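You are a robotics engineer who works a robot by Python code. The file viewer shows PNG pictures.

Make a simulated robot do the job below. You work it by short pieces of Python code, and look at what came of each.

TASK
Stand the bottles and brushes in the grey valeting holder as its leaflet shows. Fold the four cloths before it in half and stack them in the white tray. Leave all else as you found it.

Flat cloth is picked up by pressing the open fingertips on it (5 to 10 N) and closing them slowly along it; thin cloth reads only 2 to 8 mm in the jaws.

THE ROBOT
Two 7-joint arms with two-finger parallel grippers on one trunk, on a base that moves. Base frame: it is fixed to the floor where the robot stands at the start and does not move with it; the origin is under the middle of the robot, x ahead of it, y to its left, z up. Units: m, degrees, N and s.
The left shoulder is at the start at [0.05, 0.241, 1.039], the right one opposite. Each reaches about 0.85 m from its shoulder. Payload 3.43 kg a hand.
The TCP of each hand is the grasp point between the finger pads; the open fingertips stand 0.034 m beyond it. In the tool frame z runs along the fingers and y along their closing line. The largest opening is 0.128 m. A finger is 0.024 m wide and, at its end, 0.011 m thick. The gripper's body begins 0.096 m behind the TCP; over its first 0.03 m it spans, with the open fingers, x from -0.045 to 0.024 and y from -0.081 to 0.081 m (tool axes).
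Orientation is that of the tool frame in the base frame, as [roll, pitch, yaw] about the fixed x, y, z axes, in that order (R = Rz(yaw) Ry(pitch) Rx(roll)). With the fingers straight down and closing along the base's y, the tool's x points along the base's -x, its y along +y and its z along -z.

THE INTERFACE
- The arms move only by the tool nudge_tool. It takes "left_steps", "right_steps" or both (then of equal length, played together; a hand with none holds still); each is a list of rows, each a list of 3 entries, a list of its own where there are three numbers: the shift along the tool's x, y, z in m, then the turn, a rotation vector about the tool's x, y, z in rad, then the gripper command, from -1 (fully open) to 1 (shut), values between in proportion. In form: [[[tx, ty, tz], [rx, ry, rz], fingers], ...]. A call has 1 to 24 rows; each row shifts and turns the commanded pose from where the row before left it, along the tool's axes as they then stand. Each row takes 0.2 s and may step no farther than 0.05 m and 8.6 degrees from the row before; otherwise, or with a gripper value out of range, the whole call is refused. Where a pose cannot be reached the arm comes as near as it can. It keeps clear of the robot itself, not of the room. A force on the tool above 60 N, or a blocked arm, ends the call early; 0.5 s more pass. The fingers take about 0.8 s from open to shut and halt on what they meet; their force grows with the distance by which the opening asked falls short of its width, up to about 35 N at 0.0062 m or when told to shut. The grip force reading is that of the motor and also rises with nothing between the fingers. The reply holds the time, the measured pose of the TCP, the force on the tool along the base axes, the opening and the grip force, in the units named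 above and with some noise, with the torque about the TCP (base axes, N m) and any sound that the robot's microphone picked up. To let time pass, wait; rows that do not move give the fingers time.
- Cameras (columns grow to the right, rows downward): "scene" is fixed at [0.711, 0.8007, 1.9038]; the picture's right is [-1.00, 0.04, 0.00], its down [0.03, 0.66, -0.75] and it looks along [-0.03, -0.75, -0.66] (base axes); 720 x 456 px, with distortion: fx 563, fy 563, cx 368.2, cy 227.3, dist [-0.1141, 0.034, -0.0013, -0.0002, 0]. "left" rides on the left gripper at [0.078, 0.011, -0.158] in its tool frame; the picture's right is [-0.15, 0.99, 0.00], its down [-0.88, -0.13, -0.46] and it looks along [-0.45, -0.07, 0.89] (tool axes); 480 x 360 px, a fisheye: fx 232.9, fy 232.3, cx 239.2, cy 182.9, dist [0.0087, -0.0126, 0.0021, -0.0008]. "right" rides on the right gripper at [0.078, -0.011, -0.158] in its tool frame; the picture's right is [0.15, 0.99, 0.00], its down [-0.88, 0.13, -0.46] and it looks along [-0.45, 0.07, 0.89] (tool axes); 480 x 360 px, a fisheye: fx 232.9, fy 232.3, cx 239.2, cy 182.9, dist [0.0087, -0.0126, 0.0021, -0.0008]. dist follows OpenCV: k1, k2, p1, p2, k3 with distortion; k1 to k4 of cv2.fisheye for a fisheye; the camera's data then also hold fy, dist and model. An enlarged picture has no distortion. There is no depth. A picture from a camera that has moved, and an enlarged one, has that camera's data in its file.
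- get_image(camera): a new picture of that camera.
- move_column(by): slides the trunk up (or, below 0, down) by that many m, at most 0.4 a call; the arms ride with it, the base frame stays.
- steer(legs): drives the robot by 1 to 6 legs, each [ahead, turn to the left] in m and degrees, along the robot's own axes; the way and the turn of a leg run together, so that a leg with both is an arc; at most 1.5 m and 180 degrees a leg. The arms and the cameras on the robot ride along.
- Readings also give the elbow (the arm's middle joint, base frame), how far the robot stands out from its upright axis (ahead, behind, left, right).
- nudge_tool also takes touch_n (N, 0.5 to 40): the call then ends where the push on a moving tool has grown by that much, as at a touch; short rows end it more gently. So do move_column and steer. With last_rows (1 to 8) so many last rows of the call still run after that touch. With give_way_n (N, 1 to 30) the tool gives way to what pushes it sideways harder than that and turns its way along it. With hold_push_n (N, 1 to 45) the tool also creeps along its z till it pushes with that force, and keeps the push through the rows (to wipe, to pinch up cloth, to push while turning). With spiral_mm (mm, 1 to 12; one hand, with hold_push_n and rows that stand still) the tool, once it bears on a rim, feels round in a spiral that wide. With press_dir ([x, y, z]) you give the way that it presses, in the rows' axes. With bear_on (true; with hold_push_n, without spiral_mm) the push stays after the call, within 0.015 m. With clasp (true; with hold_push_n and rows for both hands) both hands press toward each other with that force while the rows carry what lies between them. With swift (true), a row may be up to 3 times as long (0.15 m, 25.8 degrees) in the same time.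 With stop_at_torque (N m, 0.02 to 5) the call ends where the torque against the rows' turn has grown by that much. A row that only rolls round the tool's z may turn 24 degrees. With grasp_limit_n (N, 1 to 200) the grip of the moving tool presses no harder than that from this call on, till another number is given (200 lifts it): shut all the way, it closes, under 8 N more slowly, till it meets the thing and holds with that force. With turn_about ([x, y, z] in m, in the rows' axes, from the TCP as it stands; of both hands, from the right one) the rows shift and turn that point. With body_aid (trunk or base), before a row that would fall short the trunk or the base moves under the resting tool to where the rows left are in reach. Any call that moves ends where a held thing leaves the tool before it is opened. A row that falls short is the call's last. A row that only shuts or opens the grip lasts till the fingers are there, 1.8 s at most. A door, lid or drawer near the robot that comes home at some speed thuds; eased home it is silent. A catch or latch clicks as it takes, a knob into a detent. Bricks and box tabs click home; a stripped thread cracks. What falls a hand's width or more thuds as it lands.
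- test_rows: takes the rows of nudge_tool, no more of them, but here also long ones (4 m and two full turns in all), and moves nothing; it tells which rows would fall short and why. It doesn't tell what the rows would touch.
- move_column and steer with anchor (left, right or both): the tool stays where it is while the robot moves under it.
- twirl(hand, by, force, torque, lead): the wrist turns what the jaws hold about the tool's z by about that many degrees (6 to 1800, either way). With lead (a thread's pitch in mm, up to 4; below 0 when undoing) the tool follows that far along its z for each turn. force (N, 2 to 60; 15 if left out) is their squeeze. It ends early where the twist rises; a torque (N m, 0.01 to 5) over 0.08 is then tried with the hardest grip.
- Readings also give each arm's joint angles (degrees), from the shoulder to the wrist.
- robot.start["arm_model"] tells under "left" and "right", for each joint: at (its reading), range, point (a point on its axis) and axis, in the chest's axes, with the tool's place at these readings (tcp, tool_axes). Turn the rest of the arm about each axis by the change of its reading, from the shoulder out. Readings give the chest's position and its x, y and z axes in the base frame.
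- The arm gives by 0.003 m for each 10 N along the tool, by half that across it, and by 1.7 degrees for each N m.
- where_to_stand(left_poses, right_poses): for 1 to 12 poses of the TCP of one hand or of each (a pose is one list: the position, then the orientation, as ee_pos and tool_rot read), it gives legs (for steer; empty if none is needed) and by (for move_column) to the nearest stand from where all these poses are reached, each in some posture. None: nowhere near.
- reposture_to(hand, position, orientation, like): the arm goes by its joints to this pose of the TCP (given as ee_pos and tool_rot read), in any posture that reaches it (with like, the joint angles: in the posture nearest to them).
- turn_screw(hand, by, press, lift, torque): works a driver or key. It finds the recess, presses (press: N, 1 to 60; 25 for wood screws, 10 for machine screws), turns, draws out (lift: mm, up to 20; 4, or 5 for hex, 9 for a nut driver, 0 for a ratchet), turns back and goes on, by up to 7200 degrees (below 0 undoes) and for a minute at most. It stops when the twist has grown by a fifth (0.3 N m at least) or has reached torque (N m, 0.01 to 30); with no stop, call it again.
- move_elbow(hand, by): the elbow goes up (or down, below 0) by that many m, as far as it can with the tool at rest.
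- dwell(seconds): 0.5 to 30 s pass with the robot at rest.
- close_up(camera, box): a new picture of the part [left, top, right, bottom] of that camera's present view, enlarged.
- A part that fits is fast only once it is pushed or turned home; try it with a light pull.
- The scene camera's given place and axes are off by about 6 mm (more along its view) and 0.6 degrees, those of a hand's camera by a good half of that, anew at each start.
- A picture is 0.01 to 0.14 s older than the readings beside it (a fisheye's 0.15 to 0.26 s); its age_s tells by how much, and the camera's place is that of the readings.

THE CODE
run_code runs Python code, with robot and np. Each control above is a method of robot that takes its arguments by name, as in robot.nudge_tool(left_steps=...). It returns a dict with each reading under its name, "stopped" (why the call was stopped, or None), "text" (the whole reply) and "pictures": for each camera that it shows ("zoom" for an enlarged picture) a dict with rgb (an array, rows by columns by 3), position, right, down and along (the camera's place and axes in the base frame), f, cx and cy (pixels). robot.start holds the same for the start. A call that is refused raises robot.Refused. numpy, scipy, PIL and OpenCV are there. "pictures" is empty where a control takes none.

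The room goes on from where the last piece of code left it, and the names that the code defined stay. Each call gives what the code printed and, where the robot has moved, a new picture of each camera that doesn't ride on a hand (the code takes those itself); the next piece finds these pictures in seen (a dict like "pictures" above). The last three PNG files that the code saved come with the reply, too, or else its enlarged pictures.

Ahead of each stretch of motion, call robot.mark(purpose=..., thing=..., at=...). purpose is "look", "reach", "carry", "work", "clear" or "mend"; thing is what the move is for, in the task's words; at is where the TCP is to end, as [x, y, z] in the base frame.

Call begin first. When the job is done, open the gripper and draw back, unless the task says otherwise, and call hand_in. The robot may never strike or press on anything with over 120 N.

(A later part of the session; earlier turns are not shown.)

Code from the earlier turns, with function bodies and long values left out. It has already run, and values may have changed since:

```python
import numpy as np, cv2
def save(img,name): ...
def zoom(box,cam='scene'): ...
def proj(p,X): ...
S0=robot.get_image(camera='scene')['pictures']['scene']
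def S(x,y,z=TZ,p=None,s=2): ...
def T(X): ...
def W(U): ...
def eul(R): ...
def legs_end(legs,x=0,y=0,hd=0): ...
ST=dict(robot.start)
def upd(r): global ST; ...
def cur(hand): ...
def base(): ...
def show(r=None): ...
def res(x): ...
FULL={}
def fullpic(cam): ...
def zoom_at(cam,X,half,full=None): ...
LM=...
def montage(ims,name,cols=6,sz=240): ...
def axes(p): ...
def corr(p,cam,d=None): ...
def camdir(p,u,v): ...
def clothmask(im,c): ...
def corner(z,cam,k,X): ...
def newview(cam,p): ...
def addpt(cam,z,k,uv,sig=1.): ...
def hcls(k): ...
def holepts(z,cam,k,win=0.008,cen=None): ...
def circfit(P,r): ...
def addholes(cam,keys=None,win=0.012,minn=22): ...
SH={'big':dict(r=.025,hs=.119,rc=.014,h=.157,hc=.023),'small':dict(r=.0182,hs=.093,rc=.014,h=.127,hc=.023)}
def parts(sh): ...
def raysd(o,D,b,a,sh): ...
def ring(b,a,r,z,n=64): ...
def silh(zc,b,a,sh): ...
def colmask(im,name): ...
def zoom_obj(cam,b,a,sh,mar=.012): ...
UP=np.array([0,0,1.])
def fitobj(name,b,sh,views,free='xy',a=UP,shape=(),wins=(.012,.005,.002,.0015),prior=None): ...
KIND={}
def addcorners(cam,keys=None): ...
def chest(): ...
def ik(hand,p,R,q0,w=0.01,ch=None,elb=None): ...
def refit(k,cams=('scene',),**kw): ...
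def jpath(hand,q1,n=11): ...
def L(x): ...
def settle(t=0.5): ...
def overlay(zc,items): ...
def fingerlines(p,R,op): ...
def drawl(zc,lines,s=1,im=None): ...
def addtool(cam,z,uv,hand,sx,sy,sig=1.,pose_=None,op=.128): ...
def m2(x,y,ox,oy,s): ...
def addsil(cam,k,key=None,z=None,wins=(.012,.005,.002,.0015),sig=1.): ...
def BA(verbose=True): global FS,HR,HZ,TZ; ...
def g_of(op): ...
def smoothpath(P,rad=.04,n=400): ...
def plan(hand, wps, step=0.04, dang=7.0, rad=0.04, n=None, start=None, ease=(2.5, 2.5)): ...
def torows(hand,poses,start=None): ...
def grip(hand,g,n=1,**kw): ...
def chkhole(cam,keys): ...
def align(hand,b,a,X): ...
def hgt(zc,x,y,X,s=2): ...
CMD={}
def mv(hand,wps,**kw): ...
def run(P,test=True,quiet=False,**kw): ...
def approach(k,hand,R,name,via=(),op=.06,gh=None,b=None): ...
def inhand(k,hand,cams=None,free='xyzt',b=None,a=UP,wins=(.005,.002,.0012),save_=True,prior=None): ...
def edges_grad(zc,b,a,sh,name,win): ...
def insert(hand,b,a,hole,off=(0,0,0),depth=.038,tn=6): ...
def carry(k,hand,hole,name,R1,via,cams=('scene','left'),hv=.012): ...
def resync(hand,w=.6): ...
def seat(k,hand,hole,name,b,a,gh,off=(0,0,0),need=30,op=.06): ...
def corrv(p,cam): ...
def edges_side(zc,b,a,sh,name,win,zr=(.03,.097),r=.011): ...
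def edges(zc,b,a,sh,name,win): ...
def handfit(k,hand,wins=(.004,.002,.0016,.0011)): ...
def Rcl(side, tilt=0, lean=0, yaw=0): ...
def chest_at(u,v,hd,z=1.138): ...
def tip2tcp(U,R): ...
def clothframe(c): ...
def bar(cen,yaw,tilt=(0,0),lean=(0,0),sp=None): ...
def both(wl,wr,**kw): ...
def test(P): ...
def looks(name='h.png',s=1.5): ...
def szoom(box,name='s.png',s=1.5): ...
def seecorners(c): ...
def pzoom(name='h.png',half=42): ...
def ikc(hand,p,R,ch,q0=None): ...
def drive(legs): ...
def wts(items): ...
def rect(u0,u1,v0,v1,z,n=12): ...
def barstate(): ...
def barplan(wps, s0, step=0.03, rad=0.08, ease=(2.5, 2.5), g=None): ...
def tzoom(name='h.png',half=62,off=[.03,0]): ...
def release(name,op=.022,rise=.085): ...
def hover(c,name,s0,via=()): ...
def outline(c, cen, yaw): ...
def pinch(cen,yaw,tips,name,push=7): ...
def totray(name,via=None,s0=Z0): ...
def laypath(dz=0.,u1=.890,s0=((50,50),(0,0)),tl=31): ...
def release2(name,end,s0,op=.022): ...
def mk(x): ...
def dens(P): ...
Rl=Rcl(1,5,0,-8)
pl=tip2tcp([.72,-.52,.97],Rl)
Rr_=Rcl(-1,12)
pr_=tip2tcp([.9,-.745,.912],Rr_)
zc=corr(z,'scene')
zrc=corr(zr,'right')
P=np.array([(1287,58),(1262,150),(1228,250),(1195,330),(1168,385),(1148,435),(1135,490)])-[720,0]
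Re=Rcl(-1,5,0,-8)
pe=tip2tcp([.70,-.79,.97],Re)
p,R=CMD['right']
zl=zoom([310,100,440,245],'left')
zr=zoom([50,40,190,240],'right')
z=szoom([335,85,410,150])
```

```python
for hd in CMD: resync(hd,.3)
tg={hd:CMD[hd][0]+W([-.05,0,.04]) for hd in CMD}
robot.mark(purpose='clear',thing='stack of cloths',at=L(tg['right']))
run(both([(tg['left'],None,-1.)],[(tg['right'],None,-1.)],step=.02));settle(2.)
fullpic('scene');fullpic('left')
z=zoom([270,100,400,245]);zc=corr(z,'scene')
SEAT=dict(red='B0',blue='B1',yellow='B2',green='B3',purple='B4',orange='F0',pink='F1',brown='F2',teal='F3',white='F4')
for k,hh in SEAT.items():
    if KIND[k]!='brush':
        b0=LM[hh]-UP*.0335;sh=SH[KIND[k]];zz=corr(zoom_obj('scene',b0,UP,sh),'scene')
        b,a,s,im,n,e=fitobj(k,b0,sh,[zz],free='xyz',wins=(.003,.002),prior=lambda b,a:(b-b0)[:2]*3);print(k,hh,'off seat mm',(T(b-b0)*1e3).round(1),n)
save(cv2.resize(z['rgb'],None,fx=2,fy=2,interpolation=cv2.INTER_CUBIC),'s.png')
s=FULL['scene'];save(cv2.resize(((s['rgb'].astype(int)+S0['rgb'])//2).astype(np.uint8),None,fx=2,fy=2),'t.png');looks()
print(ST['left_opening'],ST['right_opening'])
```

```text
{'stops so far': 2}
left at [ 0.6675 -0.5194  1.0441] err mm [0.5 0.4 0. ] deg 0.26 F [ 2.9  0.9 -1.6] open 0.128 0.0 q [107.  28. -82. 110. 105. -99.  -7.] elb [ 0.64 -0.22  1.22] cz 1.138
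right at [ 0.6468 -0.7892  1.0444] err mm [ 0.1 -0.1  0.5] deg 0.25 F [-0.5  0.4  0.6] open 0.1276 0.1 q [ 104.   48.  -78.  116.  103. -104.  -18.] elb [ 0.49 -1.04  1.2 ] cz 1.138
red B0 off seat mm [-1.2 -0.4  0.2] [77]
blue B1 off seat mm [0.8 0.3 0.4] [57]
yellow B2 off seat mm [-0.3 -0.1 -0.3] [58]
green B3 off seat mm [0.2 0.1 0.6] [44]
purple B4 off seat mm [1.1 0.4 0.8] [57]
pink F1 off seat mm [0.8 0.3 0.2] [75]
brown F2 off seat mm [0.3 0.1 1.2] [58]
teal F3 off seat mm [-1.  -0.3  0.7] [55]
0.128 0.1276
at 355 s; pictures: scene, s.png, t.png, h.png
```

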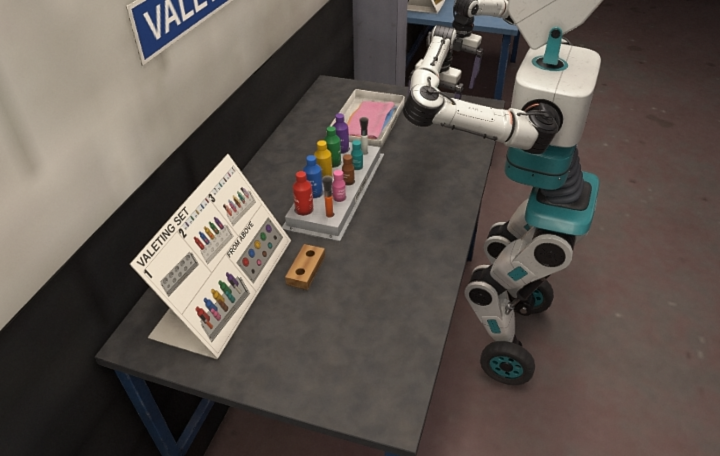

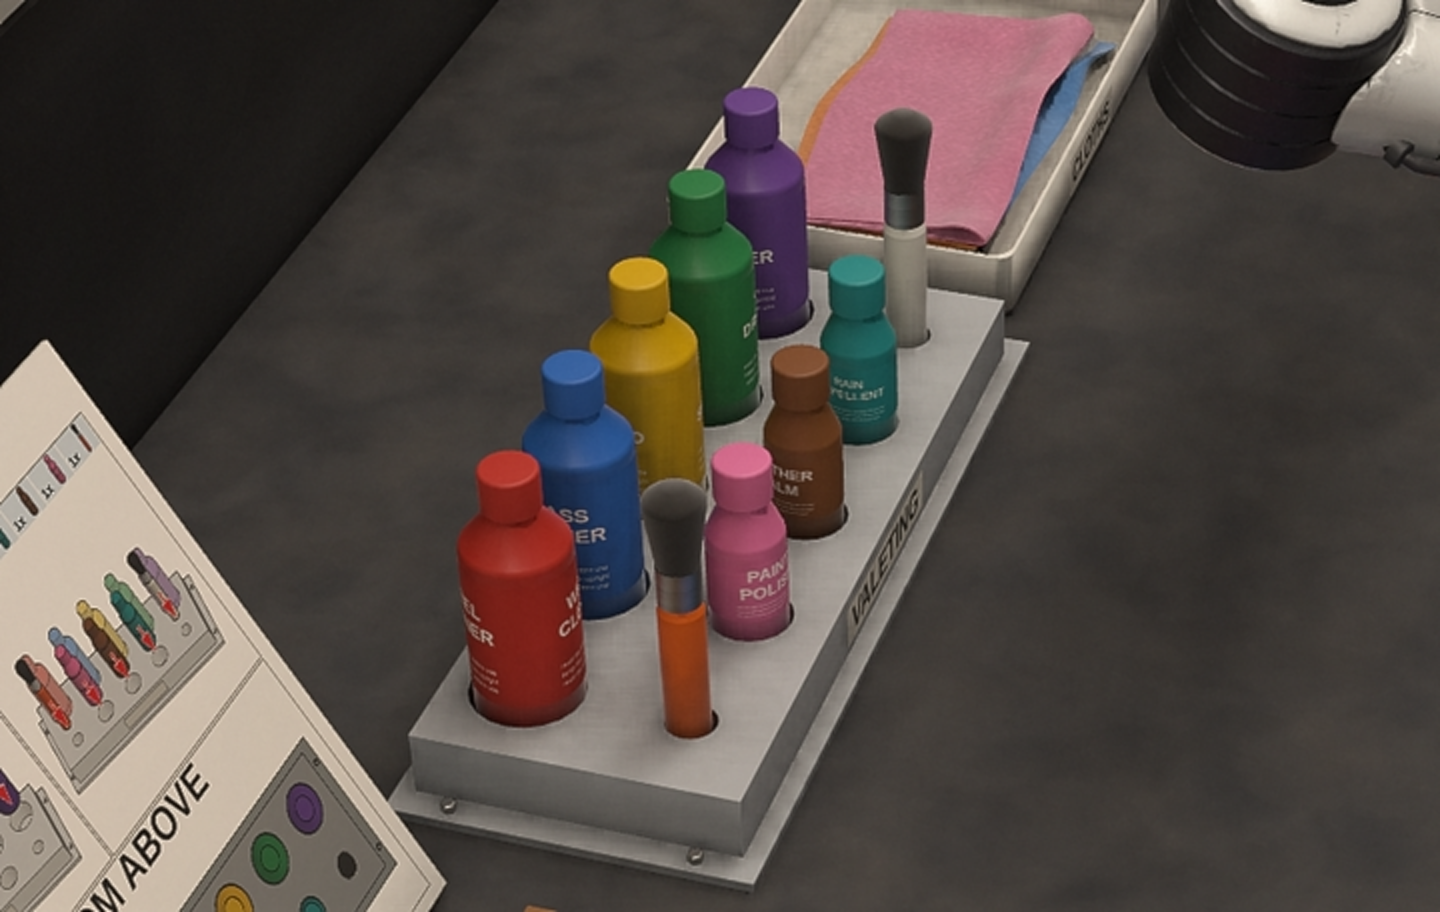

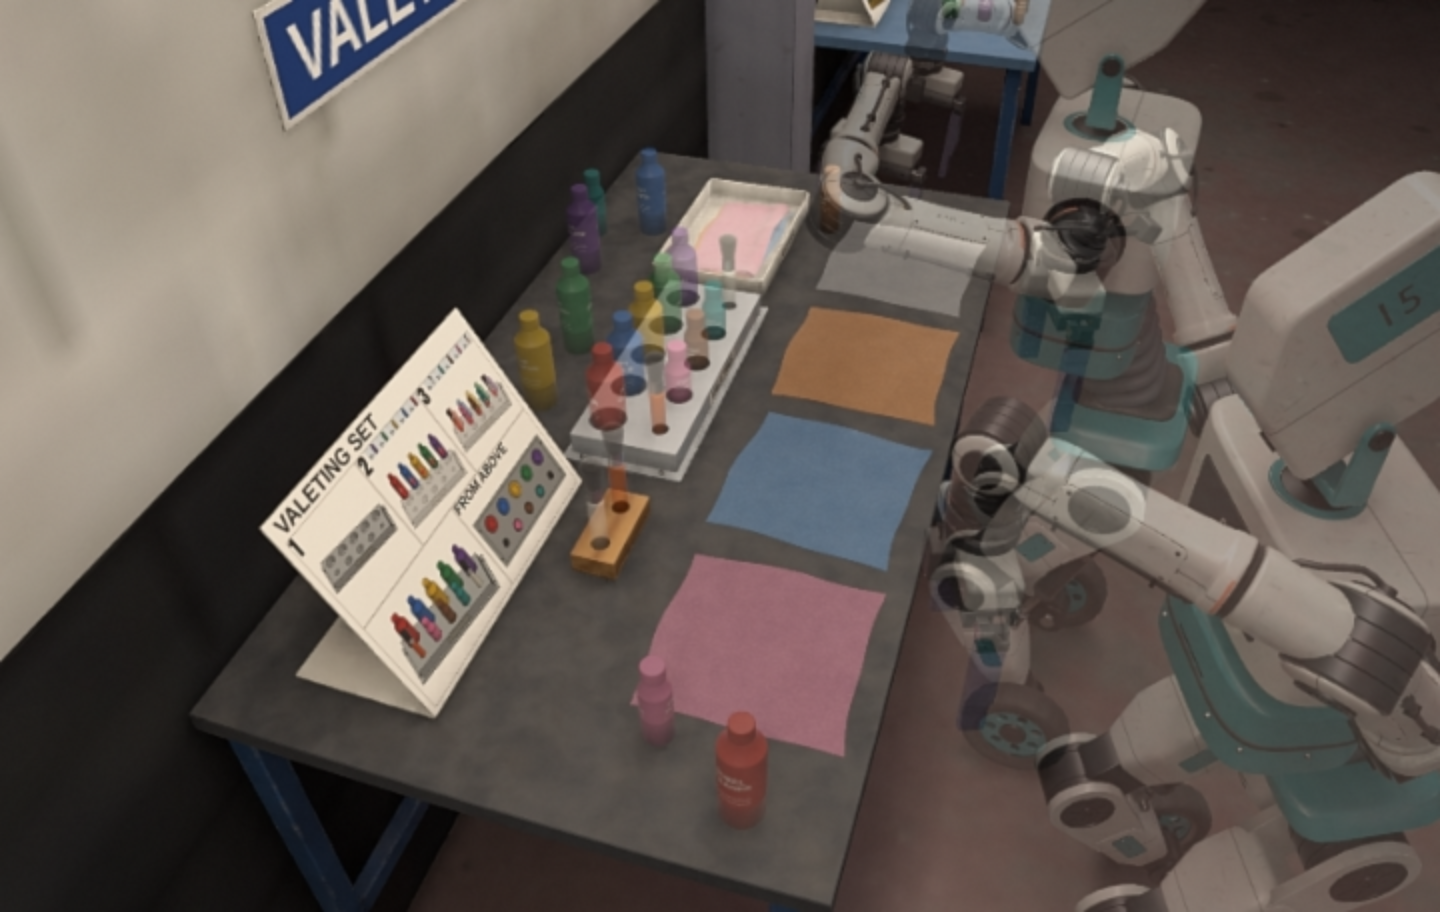

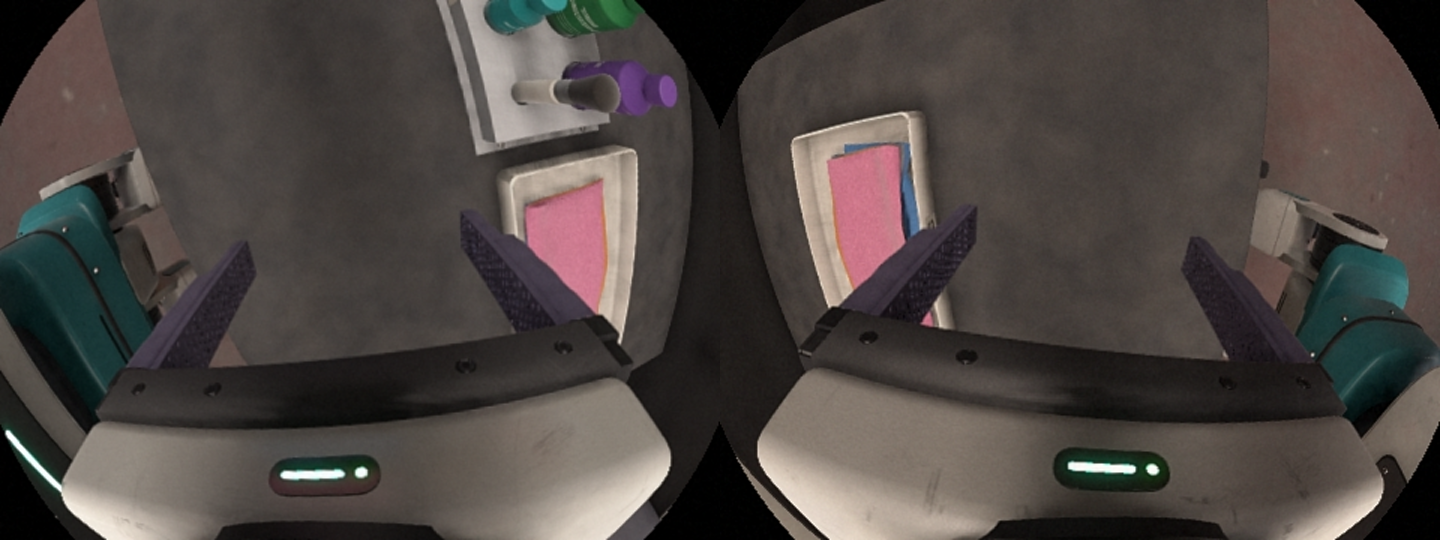

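```python
from PIL import Image
r = robot.get_image(camera="scene")
p = r["pictures"]["scene"]
im = Image.fromarray(np.asarray(p["rgb"]).astype(np.uint8))
im = im.resize((im.width*2, im.height*2), Image.LANCZOS)
im.save("final_scene.png")
print(r["text"][:1200])
```

```text
taken
at 355 s; pictures: final_scene.png
```

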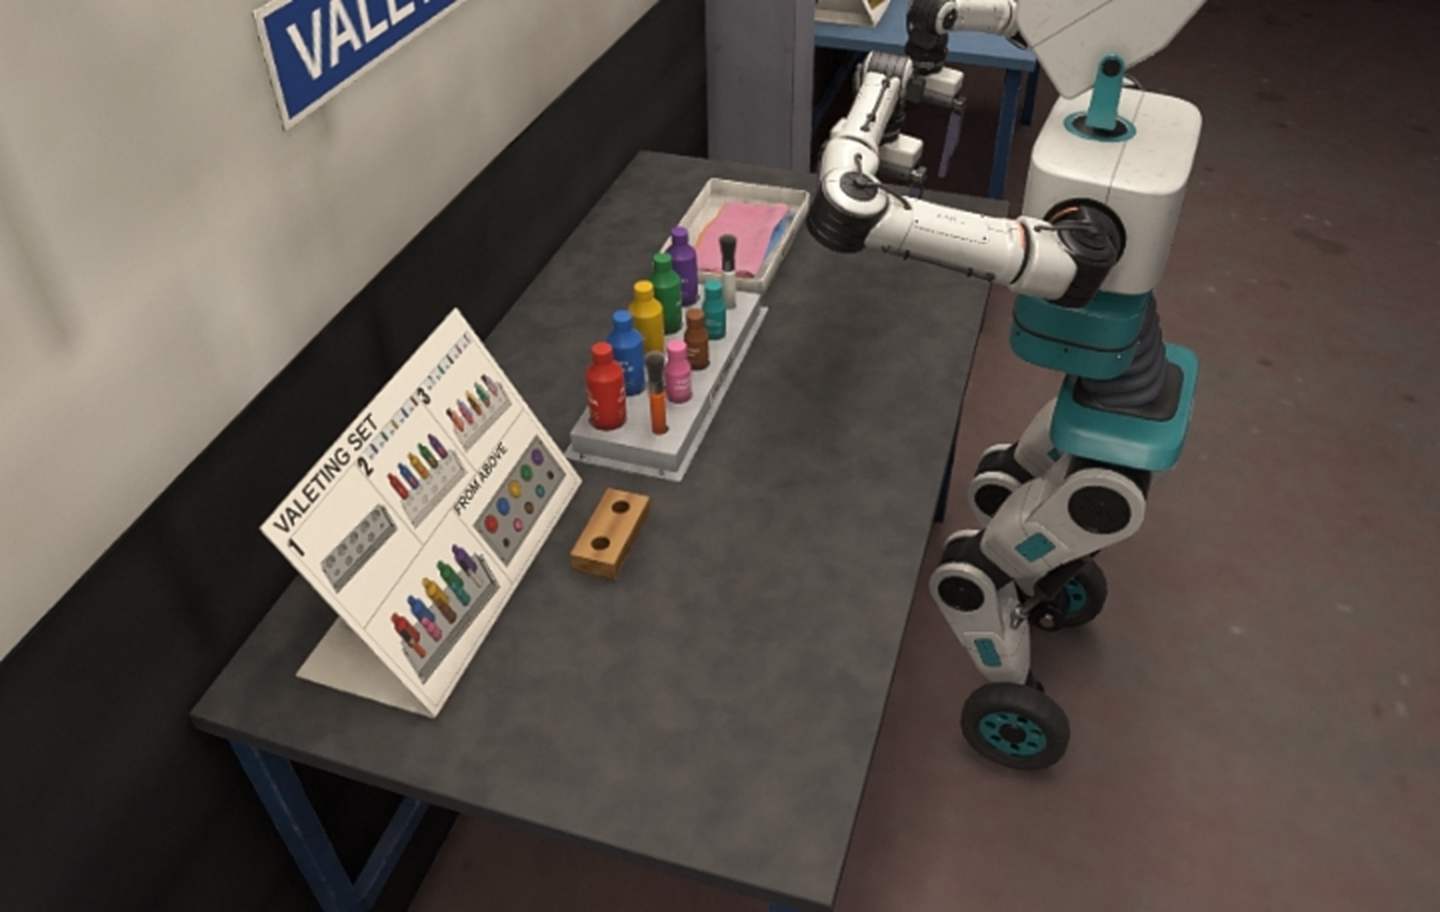

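Request:
hand_in()

```text
Handed in.
```

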